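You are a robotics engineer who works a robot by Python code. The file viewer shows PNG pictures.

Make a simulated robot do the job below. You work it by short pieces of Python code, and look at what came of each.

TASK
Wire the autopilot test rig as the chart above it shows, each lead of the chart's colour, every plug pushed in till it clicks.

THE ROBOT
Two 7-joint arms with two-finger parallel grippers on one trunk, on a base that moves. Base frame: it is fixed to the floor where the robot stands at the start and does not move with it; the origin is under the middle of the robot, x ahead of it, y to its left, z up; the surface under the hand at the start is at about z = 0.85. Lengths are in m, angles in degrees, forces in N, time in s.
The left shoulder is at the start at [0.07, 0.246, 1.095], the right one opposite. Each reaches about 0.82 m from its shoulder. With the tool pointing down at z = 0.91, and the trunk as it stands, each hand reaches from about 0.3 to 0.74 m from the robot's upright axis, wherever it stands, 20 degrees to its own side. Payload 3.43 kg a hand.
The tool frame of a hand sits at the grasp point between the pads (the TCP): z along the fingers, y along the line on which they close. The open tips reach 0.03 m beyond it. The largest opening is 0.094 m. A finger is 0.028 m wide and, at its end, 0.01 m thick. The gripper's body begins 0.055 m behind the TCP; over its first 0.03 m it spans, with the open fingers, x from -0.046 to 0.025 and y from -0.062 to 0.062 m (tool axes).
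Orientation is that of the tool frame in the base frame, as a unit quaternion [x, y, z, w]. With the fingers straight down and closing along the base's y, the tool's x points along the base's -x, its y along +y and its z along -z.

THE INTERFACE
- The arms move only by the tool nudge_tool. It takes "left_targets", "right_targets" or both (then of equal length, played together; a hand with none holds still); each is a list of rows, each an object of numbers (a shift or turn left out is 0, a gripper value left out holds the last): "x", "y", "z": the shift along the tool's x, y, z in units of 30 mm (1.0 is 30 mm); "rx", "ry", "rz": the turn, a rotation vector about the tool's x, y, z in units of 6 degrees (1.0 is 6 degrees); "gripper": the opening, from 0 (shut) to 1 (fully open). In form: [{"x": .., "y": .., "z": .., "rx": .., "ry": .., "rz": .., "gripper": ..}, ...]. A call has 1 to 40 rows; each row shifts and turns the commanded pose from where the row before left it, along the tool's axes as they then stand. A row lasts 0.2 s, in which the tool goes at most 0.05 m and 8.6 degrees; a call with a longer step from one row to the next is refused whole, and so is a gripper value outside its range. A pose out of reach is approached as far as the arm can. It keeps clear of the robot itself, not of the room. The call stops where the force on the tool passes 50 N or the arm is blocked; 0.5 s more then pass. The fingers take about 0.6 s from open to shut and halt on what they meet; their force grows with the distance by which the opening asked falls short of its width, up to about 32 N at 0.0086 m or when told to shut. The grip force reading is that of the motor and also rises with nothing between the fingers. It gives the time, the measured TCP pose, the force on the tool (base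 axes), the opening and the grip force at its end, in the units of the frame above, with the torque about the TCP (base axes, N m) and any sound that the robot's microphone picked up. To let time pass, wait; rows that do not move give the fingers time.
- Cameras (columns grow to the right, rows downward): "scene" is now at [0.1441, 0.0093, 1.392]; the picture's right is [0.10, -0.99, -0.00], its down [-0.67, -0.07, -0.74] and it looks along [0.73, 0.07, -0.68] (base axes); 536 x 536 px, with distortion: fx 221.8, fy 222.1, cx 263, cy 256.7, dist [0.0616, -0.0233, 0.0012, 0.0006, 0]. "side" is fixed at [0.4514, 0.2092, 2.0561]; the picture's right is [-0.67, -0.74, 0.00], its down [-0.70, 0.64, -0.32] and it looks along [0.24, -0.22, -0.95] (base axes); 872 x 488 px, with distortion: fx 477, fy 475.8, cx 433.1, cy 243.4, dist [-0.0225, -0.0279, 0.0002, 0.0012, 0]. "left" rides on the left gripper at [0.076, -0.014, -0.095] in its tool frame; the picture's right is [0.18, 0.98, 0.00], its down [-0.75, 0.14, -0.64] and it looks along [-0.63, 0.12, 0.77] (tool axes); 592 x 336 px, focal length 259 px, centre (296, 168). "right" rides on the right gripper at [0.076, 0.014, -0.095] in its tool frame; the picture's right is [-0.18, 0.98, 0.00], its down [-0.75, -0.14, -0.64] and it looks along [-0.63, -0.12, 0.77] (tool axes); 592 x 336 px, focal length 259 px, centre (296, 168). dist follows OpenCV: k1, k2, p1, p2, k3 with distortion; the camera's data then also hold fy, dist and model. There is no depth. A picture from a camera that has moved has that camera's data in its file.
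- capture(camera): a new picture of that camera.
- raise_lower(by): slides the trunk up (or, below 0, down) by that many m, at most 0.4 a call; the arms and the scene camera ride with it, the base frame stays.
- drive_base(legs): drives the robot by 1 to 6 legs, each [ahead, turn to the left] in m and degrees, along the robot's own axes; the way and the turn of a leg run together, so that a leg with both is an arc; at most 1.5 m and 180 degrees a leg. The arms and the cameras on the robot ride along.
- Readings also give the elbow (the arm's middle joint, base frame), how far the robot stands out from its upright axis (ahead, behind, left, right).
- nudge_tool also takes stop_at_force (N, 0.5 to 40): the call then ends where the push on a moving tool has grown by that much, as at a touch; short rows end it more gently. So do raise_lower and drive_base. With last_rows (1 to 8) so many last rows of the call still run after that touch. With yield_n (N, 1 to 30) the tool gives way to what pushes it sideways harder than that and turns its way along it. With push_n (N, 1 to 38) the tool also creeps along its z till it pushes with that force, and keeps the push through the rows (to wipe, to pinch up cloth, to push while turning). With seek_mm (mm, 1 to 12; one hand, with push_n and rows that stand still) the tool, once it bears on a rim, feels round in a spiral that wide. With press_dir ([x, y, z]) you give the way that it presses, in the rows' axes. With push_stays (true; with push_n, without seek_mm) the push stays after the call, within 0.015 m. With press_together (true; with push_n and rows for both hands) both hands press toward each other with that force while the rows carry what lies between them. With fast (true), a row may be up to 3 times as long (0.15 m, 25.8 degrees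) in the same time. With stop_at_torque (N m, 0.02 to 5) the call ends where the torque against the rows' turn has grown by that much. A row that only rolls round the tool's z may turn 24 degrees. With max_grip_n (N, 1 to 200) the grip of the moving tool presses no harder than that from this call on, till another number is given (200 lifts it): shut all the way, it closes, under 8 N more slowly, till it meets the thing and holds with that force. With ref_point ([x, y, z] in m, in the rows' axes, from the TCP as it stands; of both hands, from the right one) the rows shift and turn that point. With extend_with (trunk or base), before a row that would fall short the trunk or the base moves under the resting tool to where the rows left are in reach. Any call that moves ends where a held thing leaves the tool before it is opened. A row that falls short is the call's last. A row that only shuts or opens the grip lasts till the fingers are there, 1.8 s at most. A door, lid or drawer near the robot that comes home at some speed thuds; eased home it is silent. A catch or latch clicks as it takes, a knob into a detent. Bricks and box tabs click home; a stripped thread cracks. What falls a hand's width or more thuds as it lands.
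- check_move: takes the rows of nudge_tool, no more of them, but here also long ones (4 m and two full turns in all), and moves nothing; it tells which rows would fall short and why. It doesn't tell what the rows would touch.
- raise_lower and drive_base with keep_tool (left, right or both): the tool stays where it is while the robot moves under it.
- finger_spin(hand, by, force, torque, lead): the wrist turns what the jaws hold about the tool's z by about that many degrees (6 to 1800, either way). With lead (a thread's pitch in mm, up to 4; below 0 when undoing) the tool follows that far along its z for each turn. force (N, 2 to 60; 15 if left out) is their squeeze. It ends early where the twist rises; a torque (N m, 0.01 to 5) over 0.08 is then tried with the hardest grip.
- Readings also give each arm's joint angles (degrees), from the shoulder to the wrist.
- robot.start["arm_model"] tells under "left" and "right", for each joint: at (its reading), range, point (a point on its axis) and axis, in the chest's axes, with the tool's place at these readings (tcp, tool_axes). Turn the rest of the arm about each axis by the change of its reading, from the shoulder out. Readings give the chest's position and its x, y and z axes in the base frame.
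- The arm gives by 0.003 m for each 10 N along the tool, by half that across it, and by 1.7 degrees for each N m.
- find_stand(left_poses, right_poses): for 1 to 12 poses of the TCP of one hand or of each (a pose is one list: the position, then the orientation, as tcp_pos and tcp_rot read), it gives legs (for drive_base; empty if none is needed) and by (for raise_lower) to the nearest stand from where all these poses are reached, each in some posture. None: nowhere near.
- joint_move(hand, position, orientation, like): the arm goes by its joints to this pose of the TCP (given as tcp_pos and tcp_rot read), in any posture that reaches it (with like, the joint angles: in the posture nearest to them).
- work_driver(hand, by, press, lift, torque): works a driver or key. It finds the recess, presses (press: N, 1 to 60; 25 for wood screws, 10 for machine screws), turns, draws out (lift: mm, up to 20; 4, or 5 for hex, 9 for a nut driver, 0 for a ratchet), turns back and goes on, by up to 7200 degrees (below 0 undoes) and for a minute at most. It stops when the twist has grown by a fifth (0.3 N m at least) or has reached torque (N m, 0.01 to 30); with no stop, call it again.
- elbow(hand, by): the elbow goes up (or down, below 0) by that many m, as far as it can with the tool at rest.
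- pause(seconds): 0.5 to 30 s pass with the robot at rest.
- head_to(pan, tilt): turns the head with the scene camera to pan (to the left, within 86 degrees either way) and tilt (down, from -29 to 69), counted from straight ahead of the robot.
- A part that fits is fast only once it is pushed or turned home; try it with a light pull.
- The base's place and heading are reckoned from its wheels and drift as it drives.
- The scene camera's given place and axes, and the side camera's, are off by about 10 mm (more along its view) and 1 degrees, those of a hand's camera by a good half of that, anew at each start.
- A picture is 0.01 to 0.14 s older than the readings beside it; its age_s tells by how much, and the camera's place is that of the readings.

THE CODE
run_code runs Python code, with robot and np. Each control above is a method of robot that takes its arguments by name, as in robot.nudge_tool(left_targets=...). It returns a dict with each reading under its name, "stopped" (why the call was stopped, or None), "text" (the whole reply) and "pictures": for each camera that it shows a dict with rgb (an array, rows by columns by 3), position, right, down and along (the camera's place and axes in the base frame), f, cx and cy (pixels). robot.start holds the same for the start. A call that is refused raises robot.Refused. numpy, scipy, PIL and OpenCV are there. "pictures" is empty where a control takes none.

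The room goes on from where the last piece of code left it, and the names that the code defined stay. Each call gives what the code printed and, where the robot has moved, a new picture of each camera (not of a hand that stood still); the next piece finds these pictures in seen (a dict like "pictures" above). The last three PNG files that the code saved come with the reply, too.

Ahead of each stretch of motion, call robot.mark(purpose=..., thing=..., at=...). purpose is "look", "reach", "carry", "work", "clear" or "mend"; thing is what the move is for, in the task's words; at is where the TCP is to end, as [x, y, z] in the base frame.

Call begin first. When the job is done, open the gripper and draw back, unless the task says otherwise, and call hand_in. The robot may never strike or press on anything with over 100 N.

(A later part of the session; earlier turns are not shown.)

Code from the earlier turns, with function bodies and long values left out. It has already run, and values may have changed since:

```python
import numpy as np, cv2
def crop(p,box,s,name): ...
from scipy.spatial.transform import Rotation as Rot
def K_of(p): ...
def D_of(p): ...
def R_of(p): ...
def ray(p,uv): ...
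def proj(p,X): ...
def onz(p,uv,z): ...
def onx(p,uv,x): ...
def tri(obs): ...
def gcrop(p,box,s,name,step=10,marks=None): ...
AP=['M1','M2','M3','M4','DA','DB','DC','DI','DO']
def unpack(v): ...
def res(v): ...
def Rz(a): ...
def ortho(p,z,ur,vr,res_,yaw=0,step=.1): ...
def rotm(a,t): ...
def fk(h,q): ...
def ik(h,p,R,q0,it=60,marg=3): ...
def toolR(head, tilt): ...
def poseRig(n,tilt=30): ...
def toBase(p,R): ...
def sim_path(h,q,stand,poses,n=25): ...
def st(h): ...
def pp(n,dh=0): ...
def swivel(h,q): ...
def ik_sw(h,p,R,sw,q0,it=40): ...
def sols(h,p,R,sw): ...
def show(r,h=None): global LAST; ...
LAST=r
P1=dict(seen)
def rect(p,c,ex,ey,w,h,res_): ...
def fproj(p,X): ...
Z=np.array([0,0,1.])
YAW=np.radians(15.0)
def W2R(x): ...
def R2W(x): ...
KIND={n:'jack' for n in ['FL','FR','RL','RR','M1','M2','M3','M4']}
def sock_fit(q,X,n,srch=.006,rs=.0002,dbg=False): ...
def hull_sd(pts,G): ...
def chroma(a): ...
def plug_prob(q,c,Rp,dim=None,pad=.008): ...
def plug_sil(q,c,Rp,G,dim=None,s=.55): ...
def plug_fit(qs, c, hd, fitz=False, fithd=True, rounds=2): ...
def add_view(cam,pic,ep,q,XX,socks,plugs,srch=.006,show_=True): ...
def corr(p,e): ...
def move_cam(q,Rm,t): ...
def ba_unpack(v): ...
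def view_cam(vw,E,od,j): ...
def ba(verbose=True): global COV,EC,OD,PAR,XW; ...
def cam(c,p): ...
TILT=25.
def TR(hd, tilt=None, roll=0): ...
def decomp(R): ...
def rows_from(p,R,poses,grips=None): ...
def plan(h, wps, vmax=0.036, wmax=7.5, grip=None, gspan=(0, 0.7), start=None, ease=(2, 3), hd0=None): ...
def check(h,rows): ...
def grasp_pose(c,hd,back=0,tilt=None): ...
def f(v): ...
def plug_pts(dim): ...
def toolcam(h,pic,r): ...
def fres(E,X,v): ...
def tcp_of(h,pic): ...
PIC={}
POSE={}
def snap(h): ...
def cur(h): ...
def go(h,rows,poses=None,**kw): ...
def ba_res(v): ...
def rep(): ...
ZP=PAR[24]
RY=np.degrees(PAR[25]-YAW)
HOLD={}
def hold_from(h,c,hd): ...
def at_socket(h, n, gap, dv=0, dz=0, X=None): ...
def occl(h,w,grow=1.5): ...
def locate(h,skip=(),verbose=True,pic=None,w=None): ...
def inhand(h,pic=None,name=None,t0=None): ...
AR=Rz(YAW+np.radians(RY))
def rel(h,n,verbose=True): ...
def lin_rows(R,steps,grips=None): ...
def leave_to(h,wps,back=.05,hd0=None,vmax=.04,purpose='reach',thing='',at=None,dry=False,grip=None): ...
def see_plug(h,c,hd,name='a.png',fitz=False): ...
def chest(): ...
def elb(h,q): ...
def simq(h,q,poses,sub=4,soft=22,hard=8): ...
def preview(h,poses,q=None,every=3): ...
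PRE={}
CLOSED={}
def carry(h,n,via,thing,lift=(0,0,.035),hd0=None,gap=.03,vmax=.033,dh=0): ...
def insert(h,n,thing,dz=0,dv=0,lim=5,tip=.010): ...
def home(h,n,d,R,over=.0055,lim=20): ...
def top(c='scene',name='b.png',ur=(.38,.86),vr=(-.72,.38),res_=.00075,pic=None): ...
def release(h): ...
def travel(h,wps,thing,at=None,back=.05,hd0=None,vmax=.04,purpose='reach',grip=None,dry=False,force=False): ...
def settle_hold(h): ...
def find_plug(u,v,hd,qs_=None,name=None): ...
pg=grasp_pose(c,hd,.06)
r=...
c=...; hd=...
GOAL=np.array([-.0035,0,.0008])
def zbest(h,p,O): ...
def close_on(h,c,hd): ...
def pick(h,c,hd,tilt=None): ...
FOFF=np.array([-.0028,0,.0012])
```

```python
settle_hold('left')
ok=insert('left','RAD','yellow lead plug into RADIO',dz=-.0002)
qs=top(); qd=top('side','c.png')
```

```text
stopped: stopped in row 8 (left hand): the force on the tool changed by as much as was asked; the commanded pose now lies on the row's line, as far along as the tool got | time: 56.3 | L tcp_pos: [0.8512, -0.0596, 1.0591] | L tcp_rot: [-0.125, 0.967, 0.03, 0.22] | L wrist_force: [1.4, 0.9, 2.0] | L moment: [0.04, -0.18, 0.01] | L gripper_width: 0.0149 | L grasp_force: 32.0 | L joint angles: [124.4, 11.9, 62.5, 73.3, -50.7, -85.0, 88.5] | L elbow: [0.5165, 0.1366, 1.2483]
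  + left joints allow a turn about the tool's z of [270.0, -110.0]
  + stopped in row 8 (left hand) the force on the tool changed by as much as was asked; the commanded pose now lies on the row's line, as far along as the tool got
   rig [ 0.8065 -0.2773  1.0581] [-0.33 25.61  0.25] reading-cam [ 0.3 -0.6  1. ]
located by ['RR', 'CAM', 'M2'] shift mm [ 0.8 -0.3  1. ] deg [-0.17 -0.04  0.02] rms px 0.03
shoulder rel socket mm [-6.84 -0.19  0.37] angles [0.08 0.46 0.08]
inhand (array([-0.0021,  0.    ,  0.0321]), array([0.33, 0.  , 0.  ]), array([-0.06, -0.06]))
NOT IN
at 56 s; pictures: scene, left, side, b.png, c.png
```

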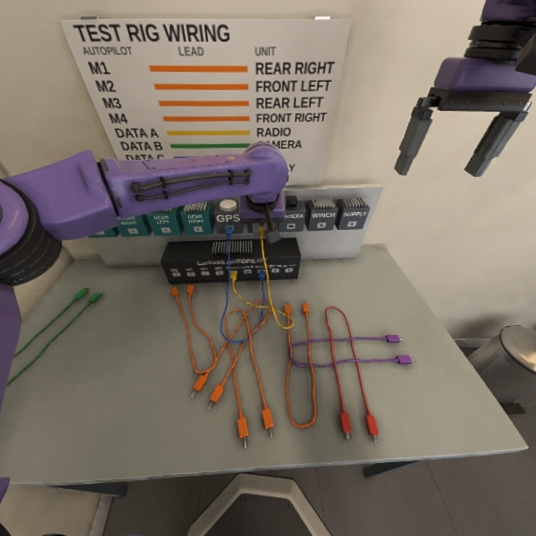

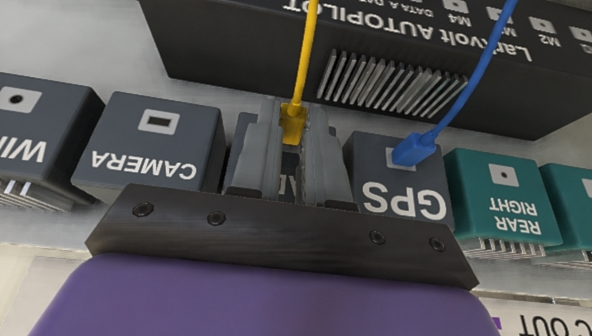

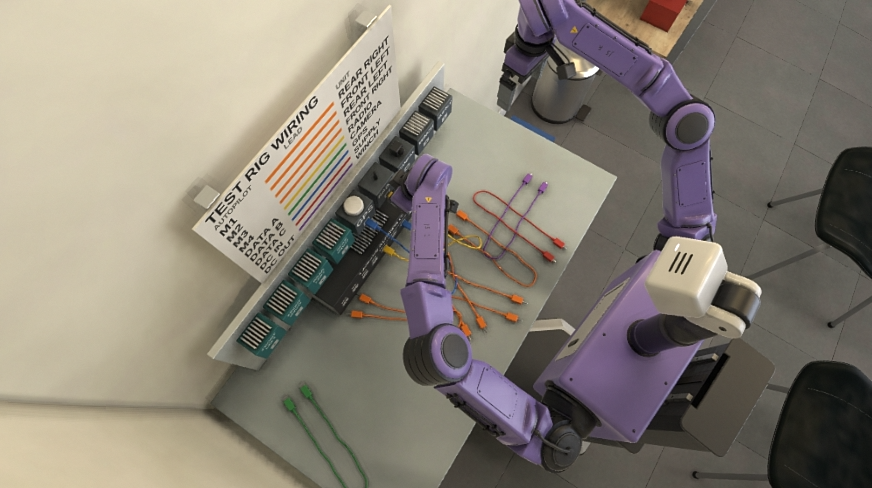

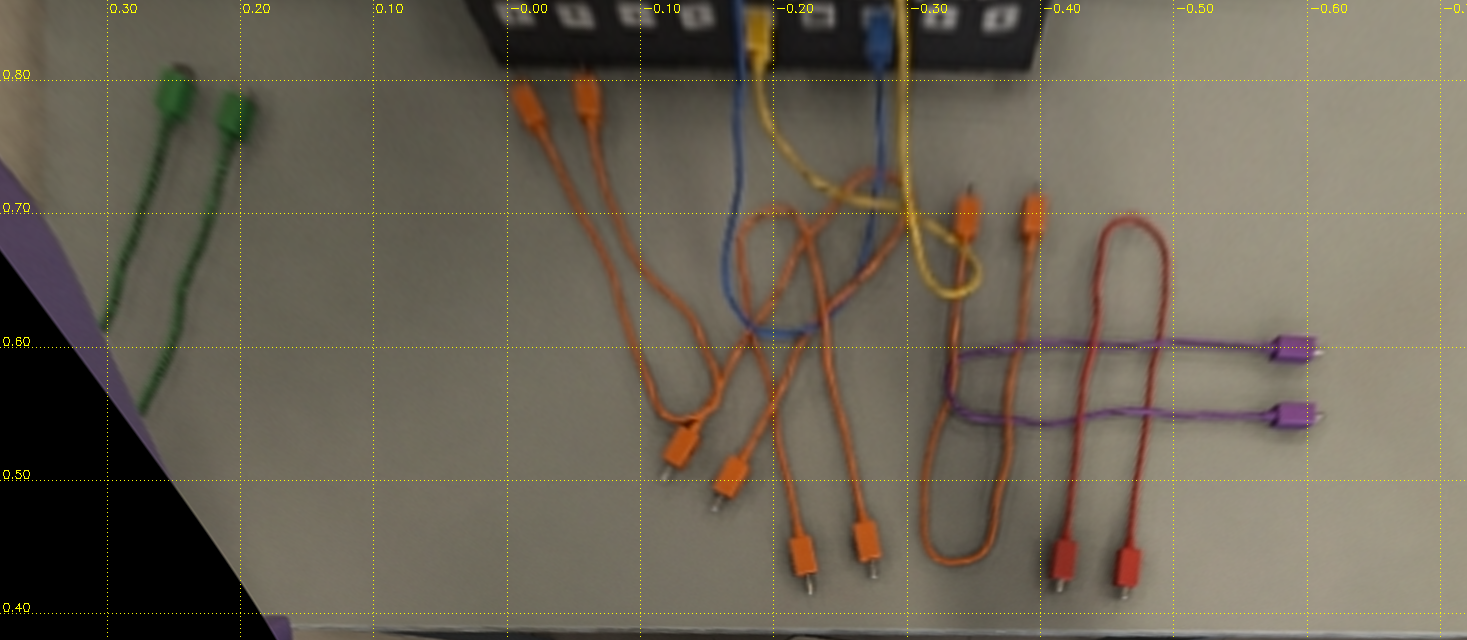

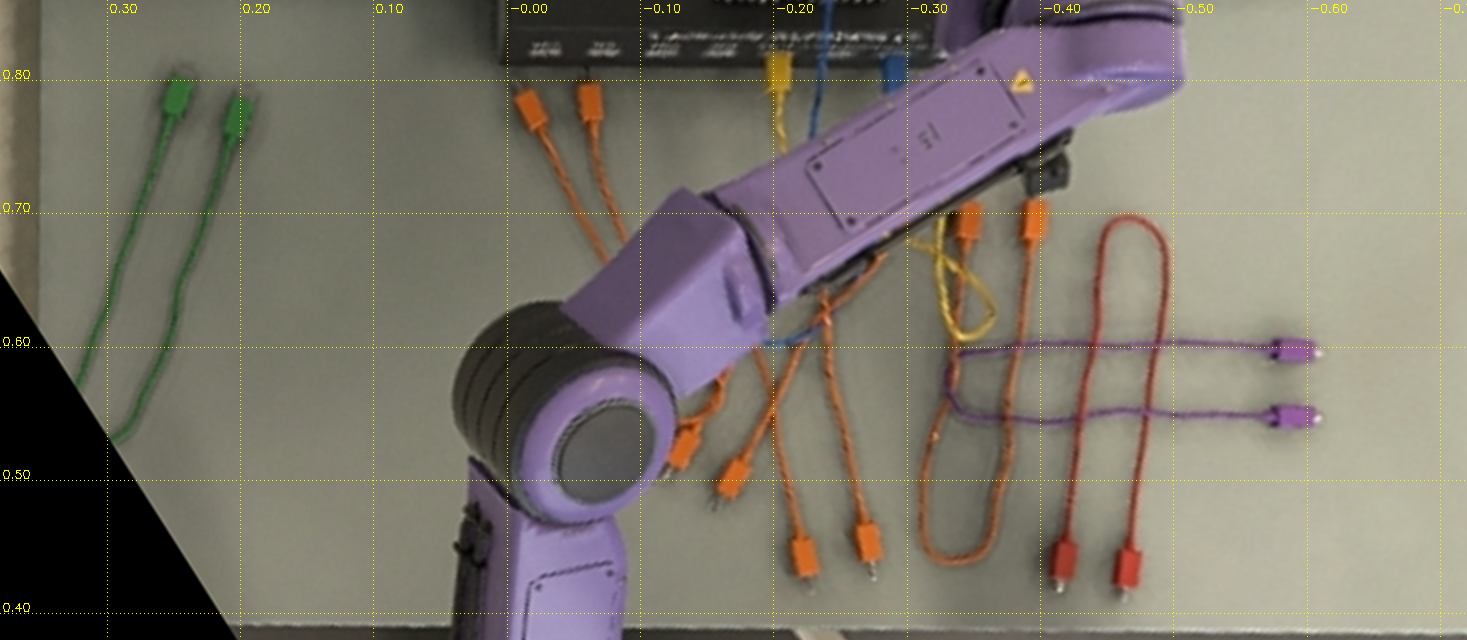

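```python
d,p,R=rel('left','RAD')
ok=home('left','RAD',d,R,over=.0045)
```

```text
located by ['RR', 'CAM', 'M2'] shift mm [ 0.8 -0.3  1. ] deg [-0.17 -0.04  0.02] rms px 0.03
shoulder rel socket mm [-6.84 -0.19  0.37] angles [0.08 0.46 0.08]
stopped: None | time: 58.3 | L tcp_pos: [0.857, -0.0576, 1.0589] | L tcp_rot: [-0.124, 0.969, 0.028, 0.212] | L wrist_force: [-9.8, -1.0, 0.1] | L moment: [-0.05, 0.29, 0.05] | L gripper_width: 0.0149 | L grasp_force: 32.4 | L joint angles: [123.3, 10.9, 62.6, 69.9, -49.1, -85.9, 86.3] | L elbow: [0.5202, 0.1301, 1.2439]
  + left joints allow a turn about the tool's z of [270.0, -110.0]
  + heard snap
   rig [ 0.8132 -0.2774  1.0587] [-0.42 24.67  0.08] reading-cam [-0.3 -0.1  0.2]
located by ['RR', 'CAM', 'M2'] shift mm [ 0.4 -0.3  1.1] deg [-0.   -0.01 -0.02] rms px 0.04
shoulder rel socket mm [-0.95 -0.18  0.81] angles [-0.05 -0.51  0.08]
inhand (array([-0.0021,  0.    ,  0.0321]), array([0.29, 0.  , 0.  ]), array([-0.11, -0.11]))
CLICKED
at 58 s; pictures: scene, left, side, a.png
```

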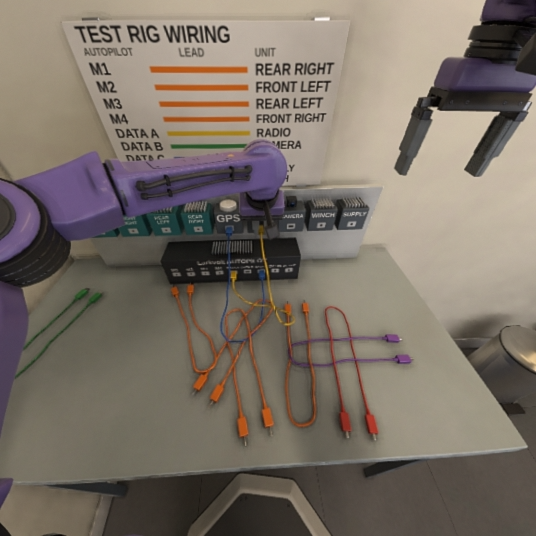

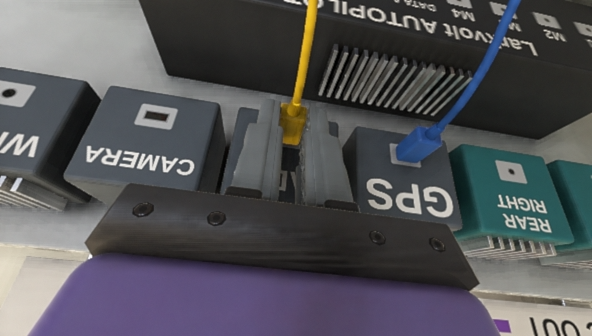

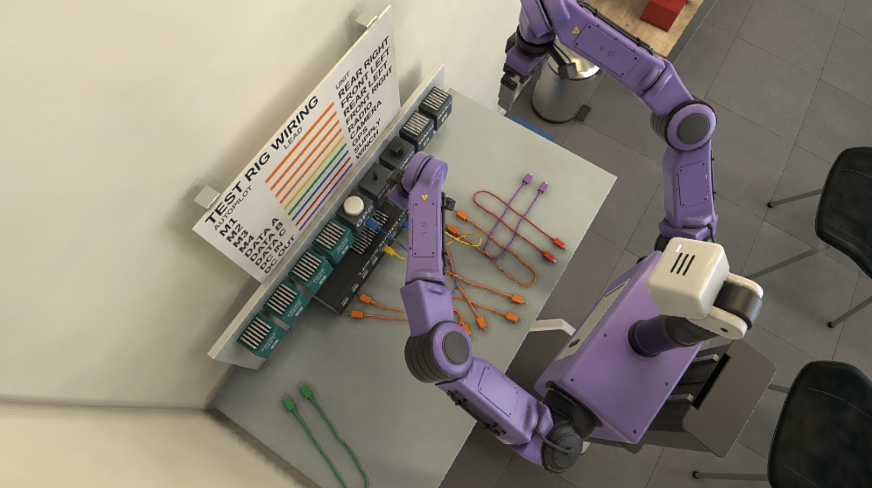

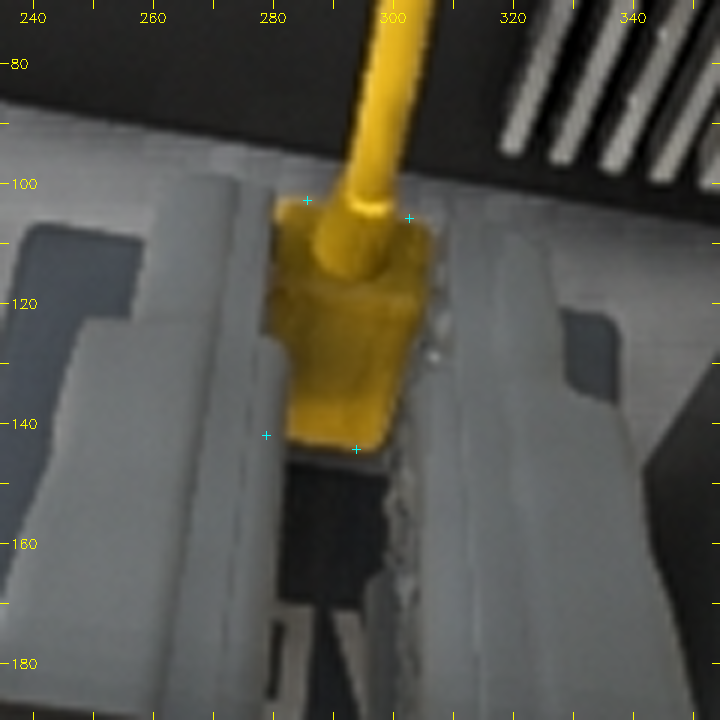

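```python
qs=cam('scene',seen['scene']); qd=cam('side',seen['side'])
c,hd=find_plug(.779,-.018,27); cA2,hA2=find_plug(.783,-.062,5)
print('box top z',[W2R(tri([(cam('scene',P1['scene']),a),(cam('left',P1['left']),b)])[0]) for a,b in[((160,260),(421,94)),((300.5,255.5),(161,81.5))]])
release('left')
pg=grasp_pose(c,hd,.06)
r=travel('left',[(np.array([.745,-.17,1.10]),8,TILT),(np.array([.73,-.06,1.04]),20,TILT),(pg,hd,TILT)],'first orange lead plug',at=R2W(grasp_pose(c,hd)),back=.045)
if r: c,hd=see_plug('left',c,hd)
```

```text
plug [ 0.7776 -0.0178  0.8564] 25.6 0.089
plug [ 0.7831 -0.0618  0.8564] 6.9 0.1
box top z [array([0.8098, 0.0034, 0.954 ]), array([ 0.8089, -0.3914,  0.949 ])]
stopped: None | time: 59.7 | L tcp_pos: [0.86, -0.0561, 1.0583] | L tcp_rot: [-0.124, 0.968, 0.029, 0.216] | L wrist_force: [0.2, -0.7, -1.2] | L moment: [0.0, -0.02, 0.0] | L gripper_width: 0.0297 | L grasp_force: 0.0 | L joint angles: [123.4, 11.1, 62.5, 70.2, -49.8, -85.3, 86.3] | L elbow: [0.5182, 0.1321, 1.2443]
  + left joints allow a turn about the tool's z of [270.0, -110.0]
13 every row is in reach
   0 [125.  11.  63.  71. -48. -87.  87.] [ 0.531 -0.005  1.25 ] 54
   5 [142.  35.  56. 101. -47. -91. 101.] [0.473 0.117 1.282] 56
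   10 [138.  50.  42. 115. -68. -84. 114.] [0.463 0.184 1.231] 61
   12 [134.  49.  41. 114. -73. -80. 116.] [0.474 0.18  1.222] 60
stopped: None | time: 62.7 | L tcp_pos: [0.7287, 0.1575, 0.9389] | L tcp_rot: [-0.337, 0.916, 0.078, 0.202] | L wrist_force: [-0.3, -0.3, -0.1] | L moment: [0.01, -0.01, 0.0] | L gripper_width: 0.0297 | L grasp_force: 0.1 | L joint angles: [134.4, 48.6, 40.8, 113.9, -72.6, -79.9, 115.3] | L elbow: [0.4154, 0.2944, 1.2271]
  + left joints allow a turn about the tool's z of [290.0, -60.0]
   rig [ 0.7428 -0.0339  0.9381] [25.35 24.92  0.35] reading-cam [ 1.8 -2.6  0.8]
   off aim mm [ 2.   1.6 -1. ] [-0.25 -0.08  0.35]
located by ['M2', 'M3', 'M4'] shift mm [ 0.6 -0.6  0.5] deg [-0.03 -0.04 -0.03] rms px 0.05
plug [ 0.7771 -0.0178  0.8564] 25.6 err 0.057 moved mm [-0.6  0.   0. ]
at 63 s; pictures: scene, left, side, a.png
```

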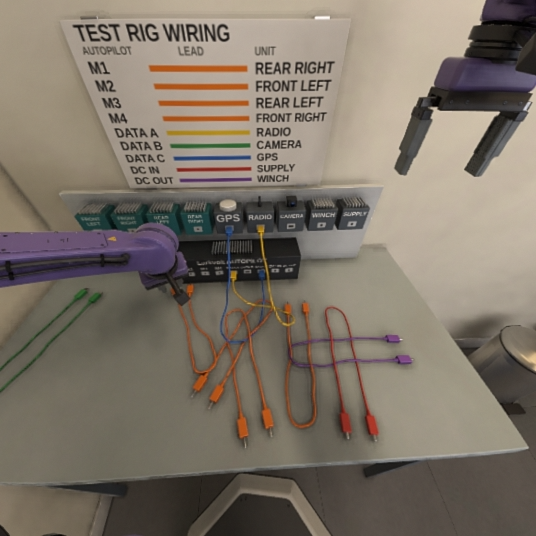

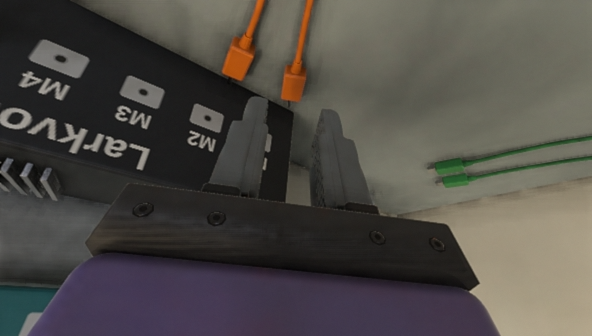

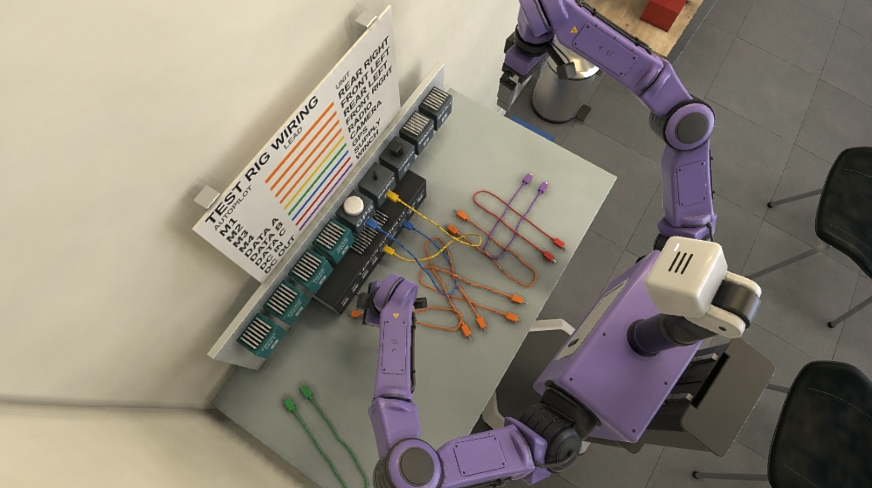

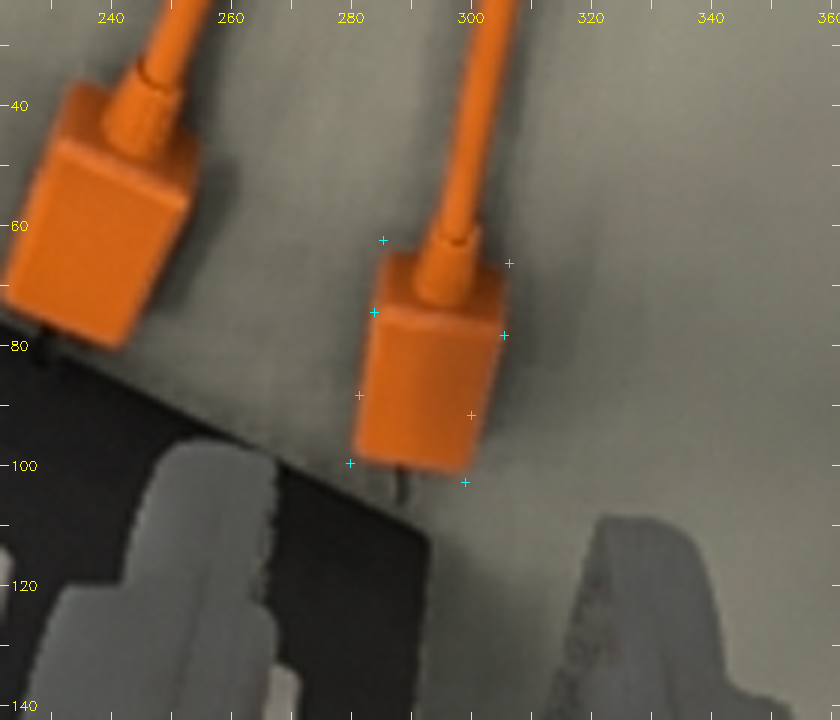

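```python
def grasp_pose(c,hd,back=0,tilt=None):
    R=TR(hd,tilt); tl=TILT if tilt is None else tilt
    F=c+Rz(YAW+np.radians(hd))@(FOFF+[0,0,.014*(np.sin(np.radians(tl))-np.sin(np.radians(25)))])
    return W2R(F-(.03+back)*R[:,2])
if pick('left',c,hd,tilt=29): carry('left','M1',[],'first orange lead plug to M1',lift=(-.012,-.004,.018),dh=-8,gap=.032,vmax=.02)
```

```text
stopped: None | time: 64.1 | L tcp_pos: [0.7443, 0.1721, 0.8847] | L tcp_rot: [-0.338, 0.907, 0.087, 0.237] | L wrist_force: [0.2, -0.4, -1.0] | L moment: [0.0, -0.02, -0.03] | L gripper_width: 0.0297 | L grasp_force: 0.1 | L joint angles: [126.7, 46.8, 38.6, 111.6, -86.4, -72.9, 119.8] | L elbow: [0.4337, 0.2905, 1.203]
  + left joints allow a turn about the tool's z of [290.0, -50.0]
   rig [ 0.7637 -0.0253  0.8858] [25.74 29.22 -0.08] reading-cam [-0.2 -1.1 -1.1]
   off aim mm [ 2.3 -0.   1.1] [ 0.09  0.22 -0.08]
located by ['M3'] shift mm [-0.2 -0.  -1.1] deg [ 0.05  0.02 -0.02] rms px 0.01
fingertips in plug frame mm [-0.6 -1.   2.1] turn -0.5 err 0.08 force [0.2, -0.4, -1.0]
shift [-3.0225 -0.4139 -1.2711]
stopped: None | time: 64.8 | L tcp_pos: [0.7394, 0.1716, 0.8844] | L tcp_rot: [-0.337, 0.907, 0.086, 0.238] | L wrist_force: [1.0, -0.6, 1.3] | L moment: [-0.02, -0.05, -0.03] | L gripper_width: 0.0145 | L grasp_force: 32.2 | L joint angles: [127.1, 47.2, 38.3, 112.6, -87.0, -73.0, 120.6] | L elbow: [0.43, 0.2928, 1.2035]
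  + left joints allow a turn about the tool's z of [290.0, -50.0]
   rig [ 0.7589 -0.0254  0.8843] [25.74 29.3  -0.14] reading-cam [-0.3 -0.2  0.1]
located by ['M3'] shift mm [-0.1  0.1 -0.3] deg [ 0.02  0.01 -0.  ] rms px 0.01
inhand (array([-0.0022,  0.    ,  0.0327]), array([-1.06,  0.  ,  0.  ]), array([-0.08, -0.04]))
HOLD {'t': array([-0.0022,  0.    ,  0.0327]), 'tilt': np.float64(29.261526834179705)} plug frame [ 17.9204   0.     -27.3903]
6 every row is in reach
   0 [128.  49.  38. 114. -87. -73. 118.] [0.488 0.177 1.204] 59
   5 [133.  61.  40. 119. -87. -67.  86.] [0.447 0.223 1.185] 68
stopped: None | time: 66.5 | L tcp_pos: [0.7268, 0.1686, 0.923] | L tcp_rot: [-0.124, 0.959, 0.031, 0.251] | L wrist_force: [0.2, 1.1, -0.1] | L moment: [0.0, 0.01, -0.02] | L gripper_width: 0.0145 | L grasp_force: 32.4 | L joint angles: [133.3, 61.3, 40.1, 119.5, -87.6, -67.6, 86.4] | L elbow: [0.3764, 0.3325, 1.1879]
  + left joints allow a turn about the tool's z of [250.0, -80.0]
   rig [ 0.7447 -0.0249  0.9228] [-0.14 29.26 -0.14] reading-cam [ 1.  -0.4  0.2]
   off aim mm [-1.7 -0.4  1.2] [ 0.25  0.   -0.14]
inhand (array([-0.0023,  0.    ,  0.0327]), array([ 0.12,  0.  , -0.  ]), array([0.01, 0.01]))
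located by ['M3', 'M4'] shift mm [ 0.2 -0.1  0.2] deg [-0.01 -0.02  0.02] rms px 0.02
shoulder rel socket mm [-33.49  -0.54   1.42] angles [ 0.27  0.02 -0.15]
at 66 s; pictures: scene, left, side, a.png
```

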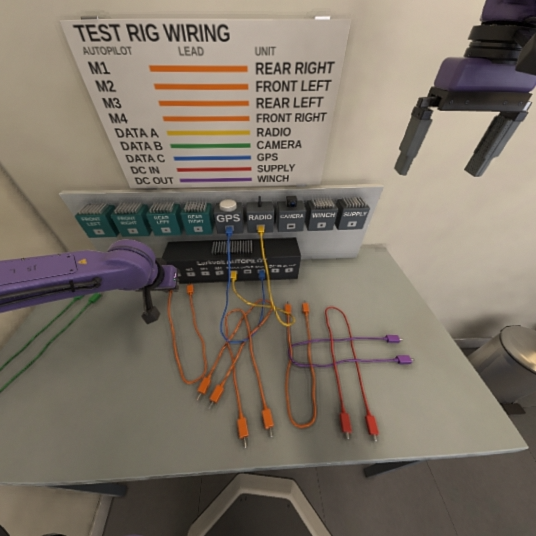

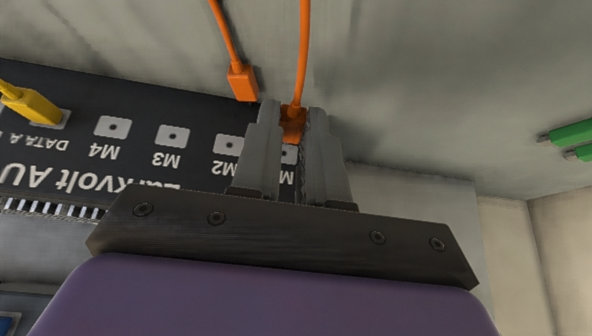

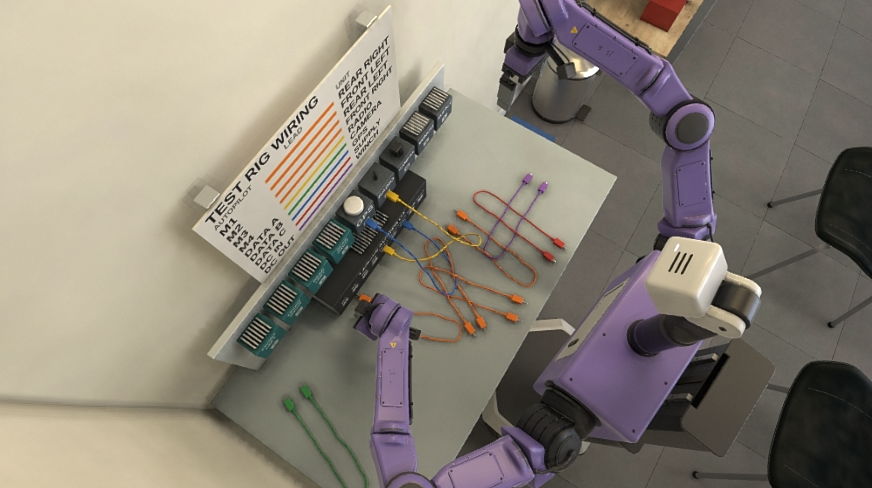

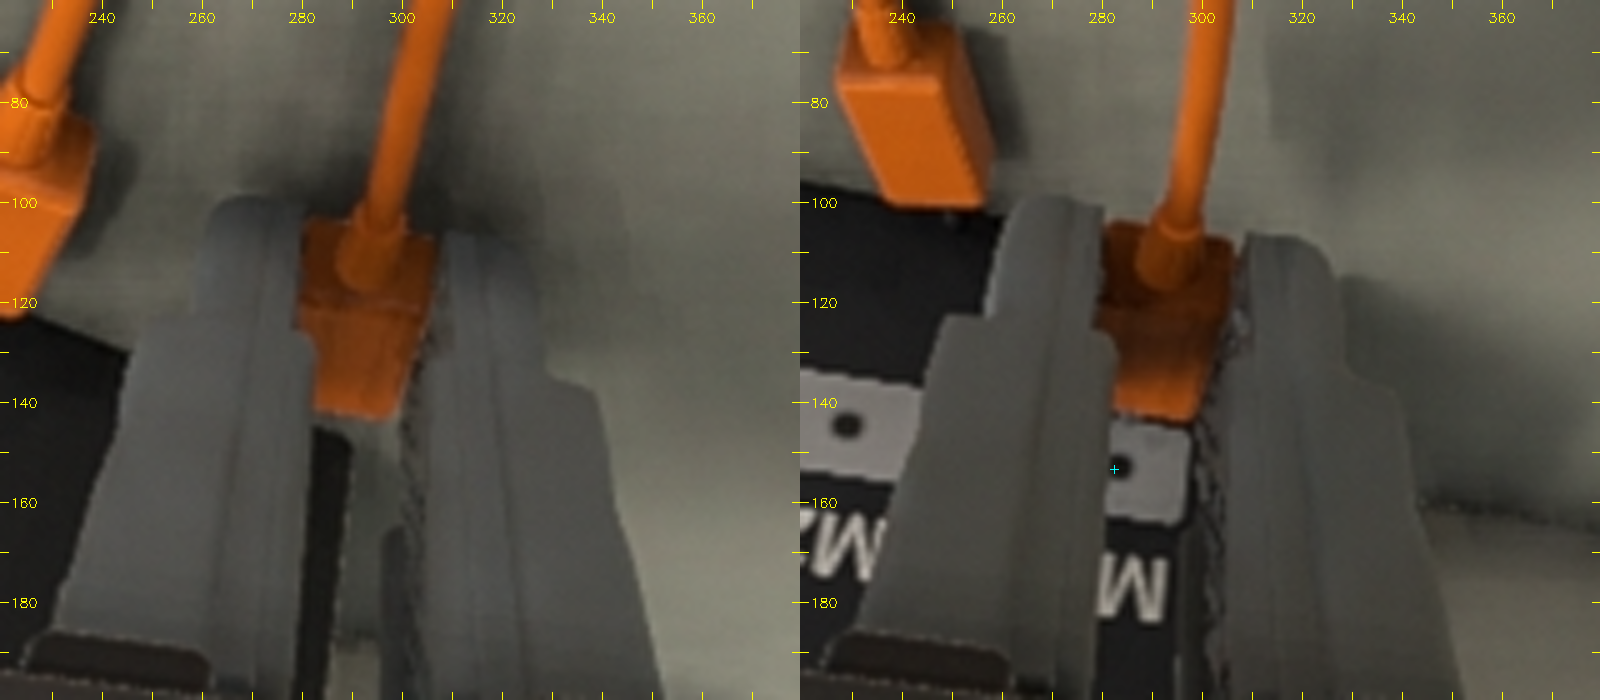

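```python
def insert(h,n,thing,dz=0,dv=0,lim=5):
    tip=.014 if KIND[n]=='jack' else .010; seat=.0015 if n in AP else -.0007
    d,p,R=rel(h,n,False); H=HOLD[h]; c0=p+R@H['t']; R1=TR(RY,H['tilt']); dr=Rot.from_matrix(R1@R.T).as_rotvec()
    g1=seat-tip-.004; g2=seat-.005; L=g1-d[0]; k=max(2,int(np.ceil(L/.005))); poses=[]
    for i in range(1,k+1):
        f=min(1,i/max(1,k-1)); cc=c0+AR@np.array([L*i/k,(dv-d[1])*f,(dz-d[2])*f]); Ri=Rot.from_rotvec(dr*f).as_matrix()@R; poses.append((cc-Ri@H['t'],Ri))
    m=int(np.ceil((g2-g1)/.0025))
    for i in range(1,m+1): poses.append((poses[k-1][0]+AR[:,0]*(g2-g1)*i/m,R1))
    robot.mark(purpose='work',thing=thing,at=list(p-AR@d))
    r=go(h,rows_from(p,R,poses),stop_at_force=lim); d,p,R=rel(h,n); o=inhand(h); print('inhand',o)
    if d[0]<seat-tip+.002 or (not np.isnan(o[1][0]) and abs(o[1][0])>1.8): print('NOT IN'); return False
    return home(h,n,d,R,over=seat+.0045)
settle_hold('left')
ok=insert('left','M1','first orange lead plug into M1')
```

```text
stopped: stopped in row 9 (left hand): the force on the tool changed by as much as was asked; the commanded pose now lies on the row's line, as far along as the tool got | time: 68.8 | L tcp_pos: [0.7497, 0.1747, 0.9214] | L tcp_rot: [-0.123, 0.959, 0.033, 0.254] | L wrist_force: [1.8, 3.4, 1.4] | L moment: [0.08, -0.13, 0.1] | L gripper_width: 0.0145 | L grasp_force: 32.5 | L joint angles: [131.0, 57.8, 40.9, 114.0, -86.5, -64.6, 83.2] | L elbow: [0.3931, 0.3255, 1.1931]
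  + left joints allow a turn about the tool's z of [250.0, -90.0]
  + stopped in row 9 (left hand) the force on the tool changed by as much as was asked; the commanded pose now lies on the row's line, as far along as the tool got
   rig [ 0.7683 -0.0249  0.921 ] [-0.48 29.62  0.07] reading-cam [ 1.  -0.4  0.4]
located by ['M3', 'M4'] shift mm [1.1 0.4 0.8] deg [-0.01 -0.04  0.09] rms px 0.04
shoulder rel socket mm [-8.71  0.12  0.26] angles [-0.    0.39  0.06]
inhand (array([-0.002 ,  0.    ,  0.0325]), array([-0.38,  0.  ,  0.  ]), array([0.18, 0.18]))
stopped: None | time: 71.2 | L tcp_pos: [0.7584, 0.1772, 0.9229] | L tcp_rot: [-0.12, 0.961, 0.03, 0.246] | L wrist_force: [-14.1, 0.1, 0.8] | L moment: [0.01, 0.24, 0.1] | L gripper_width: 0.0145 | L grasp_force: 31.9 | L joint angles: [129.9, 56.0, 41.3, 110.8, -83.9, -63.7, 80.4] | L elbow: [0.3992, 0.3178, 1.1929]
  + left joints allow a turn about the tool's z of [250.0, -90.0]
  + heard snap
   rig [ 0.7788 -0.0244  0.923 ] [-0.66 28.65  0.02] reading-cam [-0.4 -0.7 -0.1]
located by ['M3', 'M4'] shift mm [-0.3 -0.  -0.5] deg [ 0.02  0.02 -0.02] rms px 0.01
shoulder rel socket mm [-0.09  0.18  0.55] angles [-0.29 -0.63  0.05]
inhand (array([-0.002 ,  0.    ,  0.0325]), array([-0.39,  0.  ,  0.  ]), array([0.2 , 0.19]))
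CLICKED
at 71 s; pictures: scene, right, left, side, a.png
```

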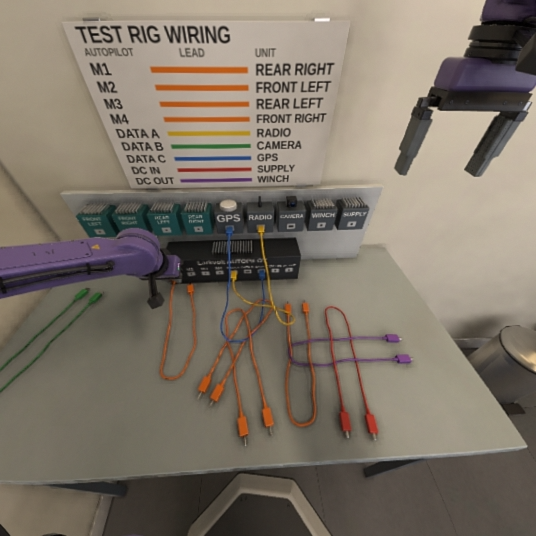

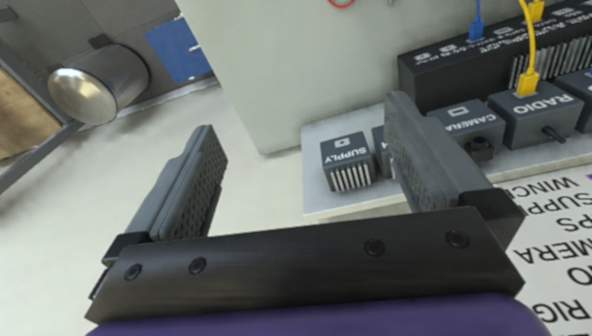

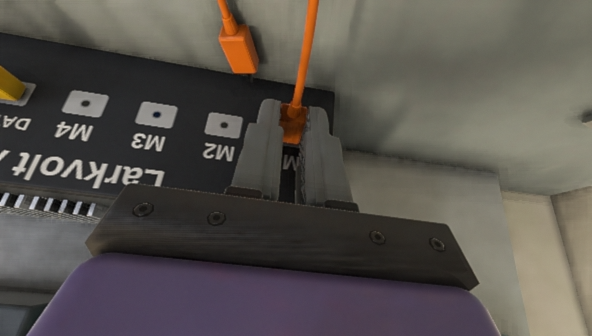

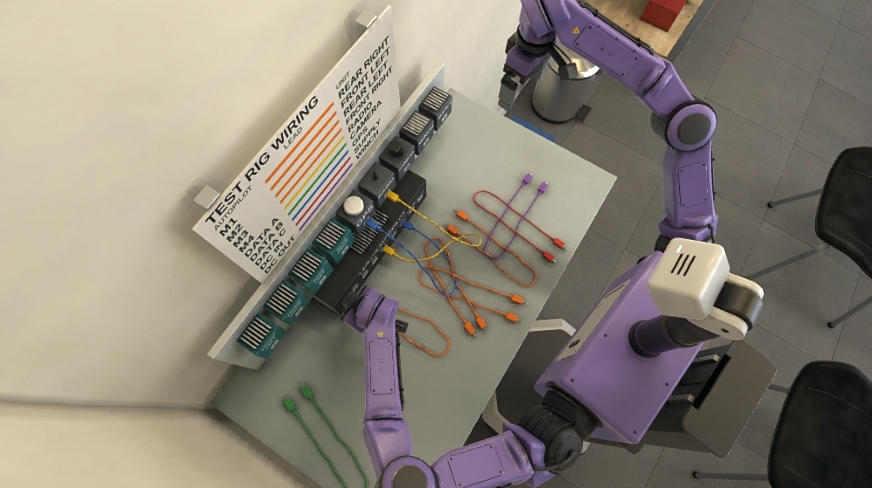

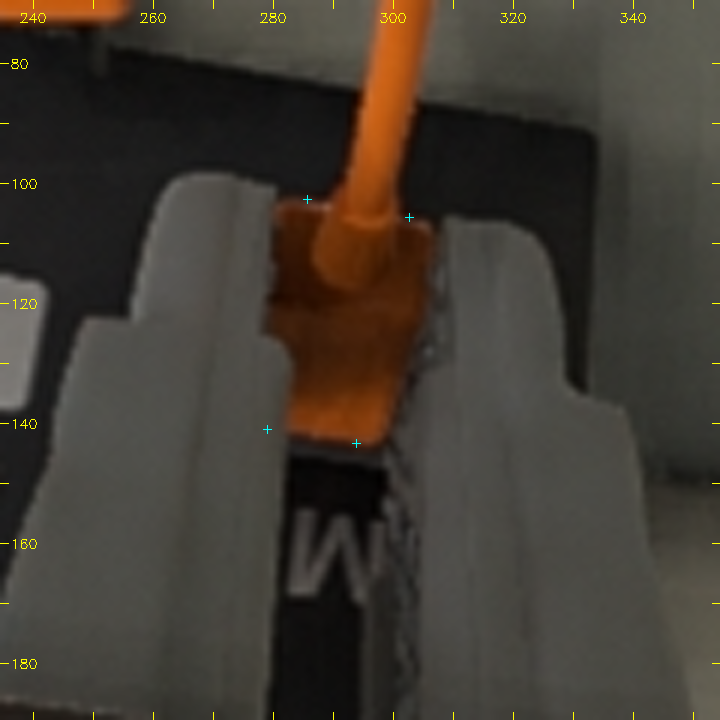

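```python
qs=cam('scene',seen['scene']); qd=cam('side',seen['side'])
gcrop(seen['scene'],(185,285,315,455),7,'a.png'); gcrop(seen['side'],(405,215,535,345),9,'b.png')
for n,(u,v,h_) in dict(OB1=(.515,-.125,160),OB2=(.502,-.168,153),OC1=(.443,-.222,190),OC2=(.453,-.27,190)).items(): print(n,end=' '); find_plug(u,v,h_)
```

```text
OB1 plug [ 0.5191 -0.141   0.8564] 157.3 0.077
OB2 plug [ 0.5021 -0.1685  0.8564] 150.8 0.076
OC1 plug [ 0.4431 -0.2218  0.8564] 191.5 0.087
OC2 plug [ 0.4545 -0.2692  0.8564] 191.5 0.084
at 71 s; pictures: a.png, b.png
```

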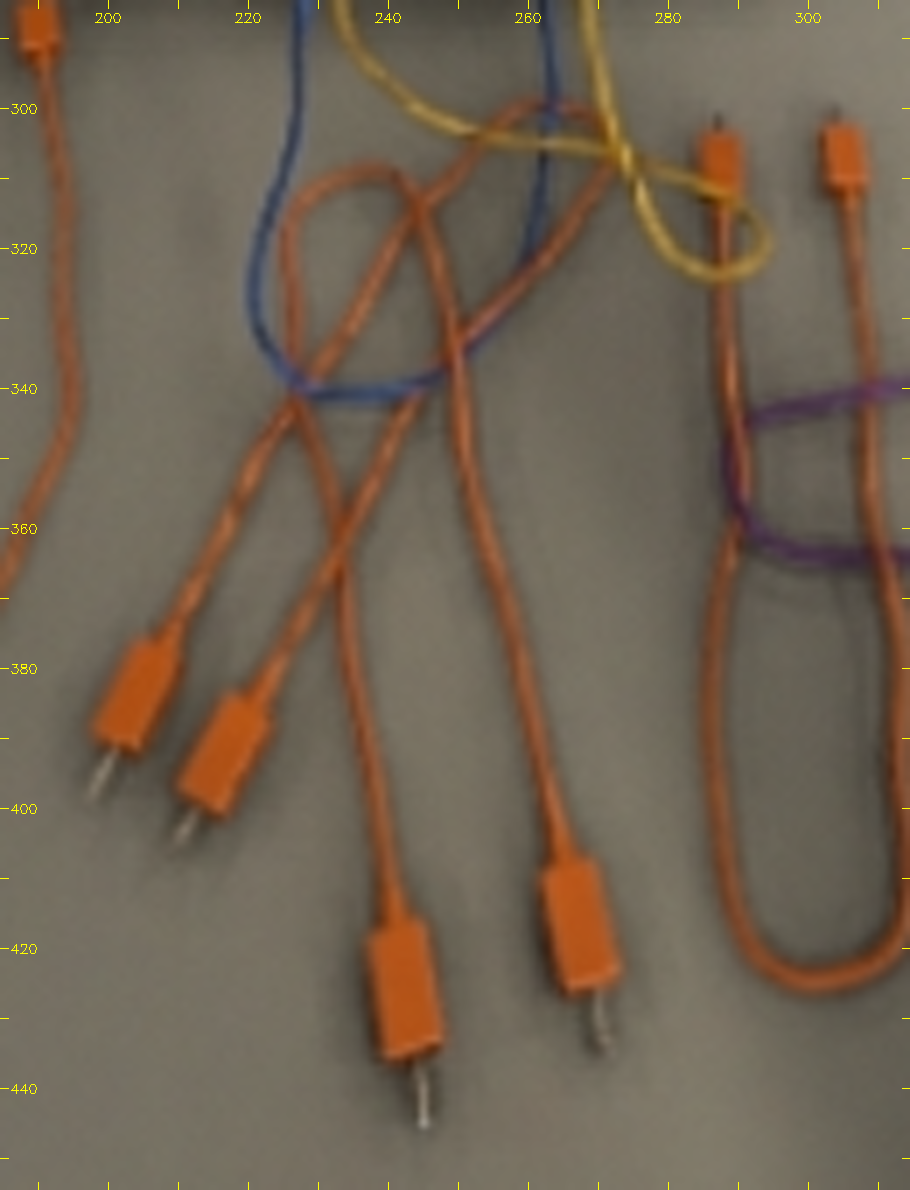

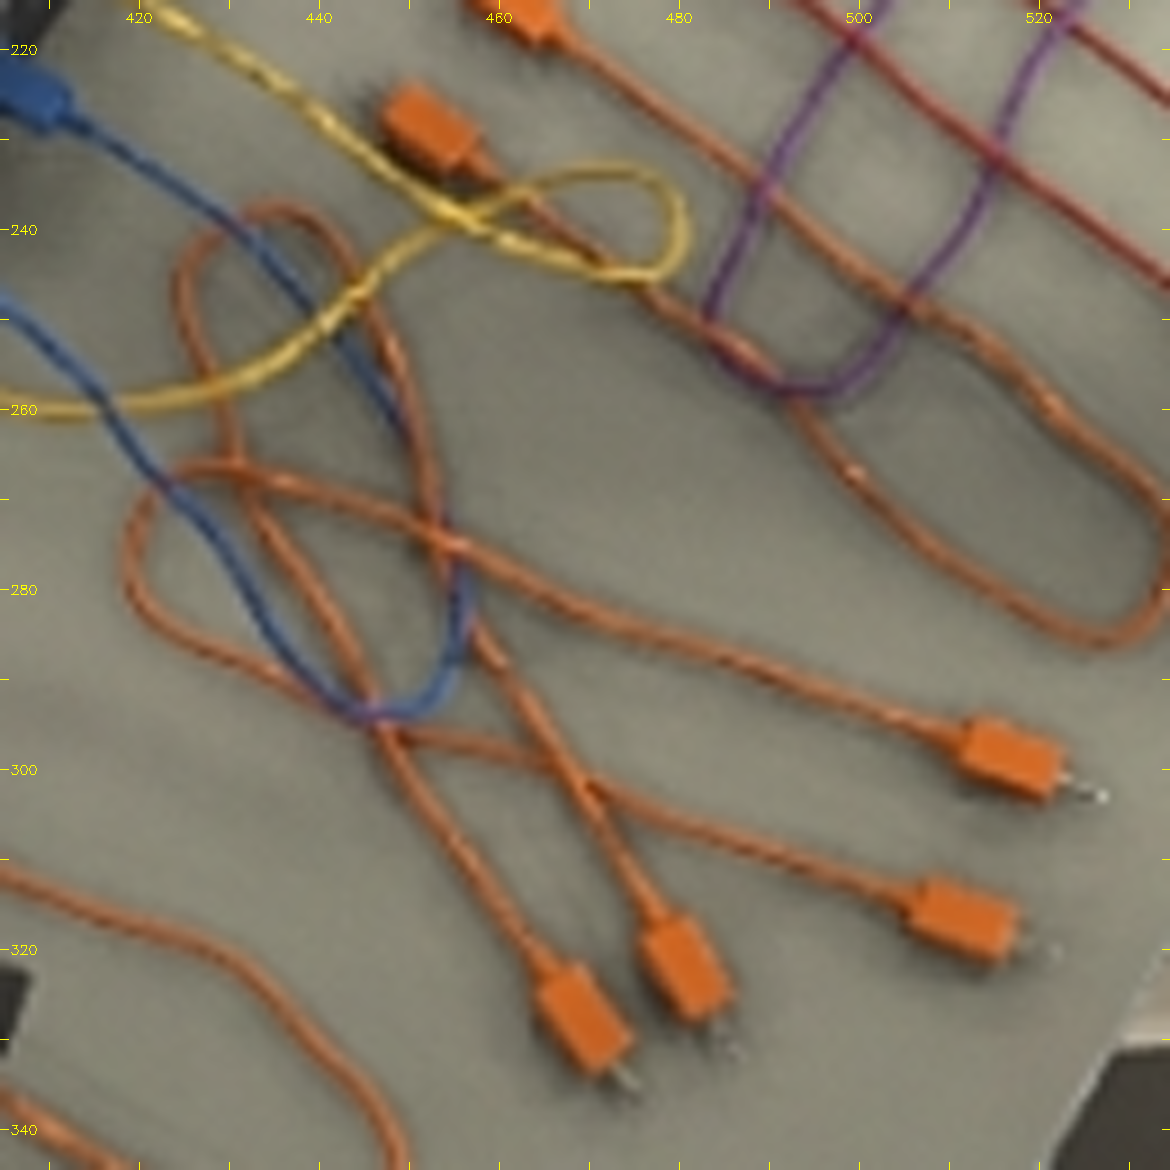

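```python
c,hd=find_plug(.4545,-.269,191.5); hd-=360
pg=grasp_pose(c,hd,.06); print(pg)
wps=[(np.array([.66,-.05,1.03]),-45,22),(np.array([.55,-.17,1.03]),-115,22),(pg,hd,TILT)]
travel('left',wps,'',dry=True,hd0=0)
p,R=cur('left'); a=decomp(R)
rows,poses=plan('left',[(W2R(p-.05*R[:,2]),a[0],a[1])]+wps+[(grasp_pose(c,hd),hd,TILT)],hd0=0); q1=simq('left',LAST['left_joint angles'],poses)[-1]
HOLDsave=dict(HOLD['left']); HOLD['left']=dict(t=np.array([-.003,0,.032]),tilt=25.)
g=grasp_pose(c,hd)
rows2,ps=plan('left',[(g+[0,0,.05],hd,TILT),(np.array([.53,-.15,.99]),-100,TILT),(np.array([.64,-.10,.97]),-30,TILT),at_socket('left','M4',.032)],start=poses[-1],hd0=hd); preview('left',ps,q1)
HOLD['left']=HOLDsave
```

```text
plug [ 0.4545 -0.2692  0.8564] 191.5 0.084
[ 0.4945 -0.2611  0.9392]
27 every row is in reach
   0 [132.  57.  41. 112. -82. -66.  80.] [0.457 0.21  1.197] 66
   5 [147.  70.  46. 123. -58. -82.  54.] [0.401 0.251 1.183] 79
   10 [145.  74.  52. 127. -43. -86.  20.] [0.394 0.258 1.17 ] 82
   15 [138.  64.  59. 129. -30. -84.  -9.] [0.428 0.23  1.199] 76
   20 [127.  48.  69. 125. -22. -84. -36.] [0.485 0.17  1.217] 70
   25 [112.  31.  72. 117. -25. -86. -58.] [0.545 0.088 1.187] 71
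   26 [111.  30.  73. 117. -26. -86. -60.] [0.548 0.082 1.184] 71
   0 [107.  28.  70. 120. -34. -79. -59.] [0.556 0.072 1.166] 72
   3 [117.  37.  72. 125. -25. -82. -50.] [0.528 0.118 1.2  ] 70
   6 [124.  51.  68. 132. -28. -78. -36.] [0.486 0.18  1.201] 72
   9 [131.  63.  62. 137. -34. -76. -20.] [0.443 0.225 1.187] 75
   12 [135.  71.  58. 140. -43. -75.  -0.] [0.414 0.249 1.169] 79
   15 [138.  75.  54. 141. -53. -75.  21.] [0.398 0.26  1.157] 81
   18 [139.  74.  51. 139. -64. -75.  44.] [0.402 0.257 1.162] 80
   21 [138.  64.  49. 133. -72. -73.  69.] [0.43  0.232 1.191] 73
   24 [128.  43.  49. 116. -77. -68.  92.] [0.497 0.15  1.223] 60
   26 [125.  36.  49. 109. -76. -68.  97.] [0.515 0.121 1.222] 57
at 71 s; pictures: scene, side
```

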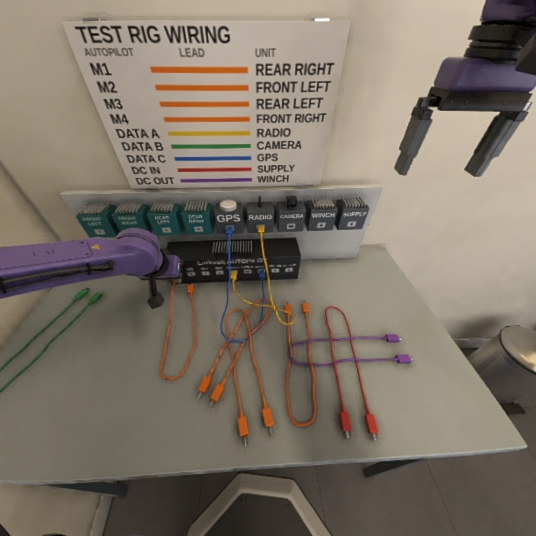

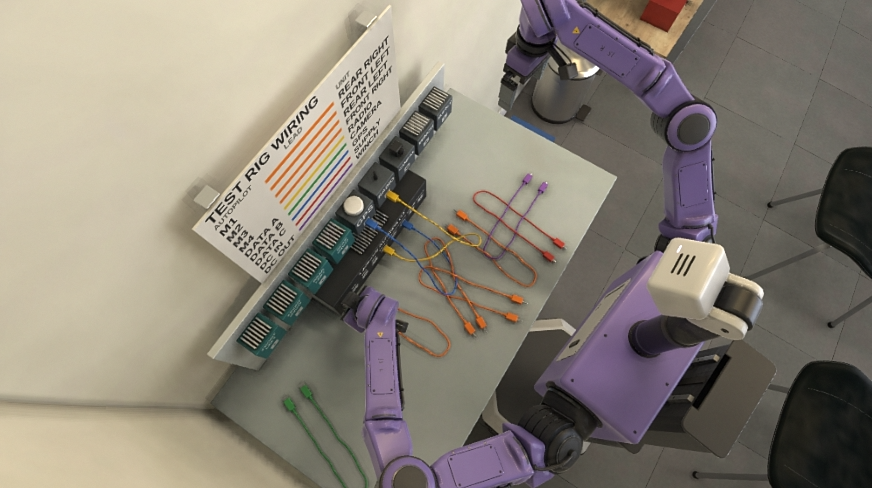

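```python
release('left')
r=travel('left',wps,'second orange lead plug',at=R2W(grasp_pose(c,hd)),hd0=0)
if r: c,hd=see_plug('left',c,hd)
```

```text
stopped: None | time: 71.9 | L tcp_pos: [0.7634, 0.1773, 0.9204] | L tcp_rot: [-0.12, 0.96, 0.031, 0.249] | L wrist_force: [0.7, -0.4, 0.6] | L moment: [0.0, 0.0, 0.02] | L gripper_width: 0.0299 | L grasp_force: 0.0 | L joint angles: [129.7, 55.7, 41.4, 110.5, -84.7, -63.2, 80.8] | L elbow: [0.399, 0.3192, 1.1941]
  + left joints allow a turn about the tool's z of [250.0, -90.0]
27 every row is in reach
   0 [132.  57.  41. 112. -83. -65.  81.] [0.462 0.208 1.197] 66
   5 [147.  71.  46. 124. -59. -82.  54.] [0.404 0.251 1.182] 79
   10 [146.  74.  52. 128. -43. -86.  21.] [0.396 0.259 1.169] 83
   15 [139.  64.  59. 129. -30. -83.  -9.] [0.43  0.231 1.199] 76
   20 [128.  48.  69. 125. -22. -84. -36.] [0.487 0.171 1.217] 70
   25 [112.  31.  73. 118. -25. -85. -58.] [0.547 0.088 1.187] 71
   26 [111.  30.  73. 117. -26. -86. -60.] [0.55  0.082 1.184] 71
stopped: None | time: 77.7 | L tcp_pos: [0.5445, -0.1254, 0.9391] | L tcp_rot: [0.951, 0.223, -0.21, 0.048] | L wrist_force: [0.3, -0.5, 0.1] | L moment: [0.03, 0.02, -0.01] | L gripper_width: 0.0299 | L grasp_force: 0.1 | L joint angles: [112.4, 29.6, 71.6, 117.5, -25.3, -84.8, -60.2] | L elbow: [0.51, 0.2212, 1.189]
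  + left joints allow a turn about the tool's z of [170.0, -280.0]
   rig [ 0.4934 -0.2606  0.9386] [-168.42   24.88   -0.03] reading-cam [ 0.1 -1.5  0.5]
   off aim mm [-1.1  0.5 -0.6] [ 0.09 -0.12 -0.03]
no sockets seen
plug [ 0.4569 -0.2689  0.8564] -168.4 err 0.07 moved mm [2.4 0.3 0. ]
at 78 s; pictures: scene, right, left, side, a.png
```

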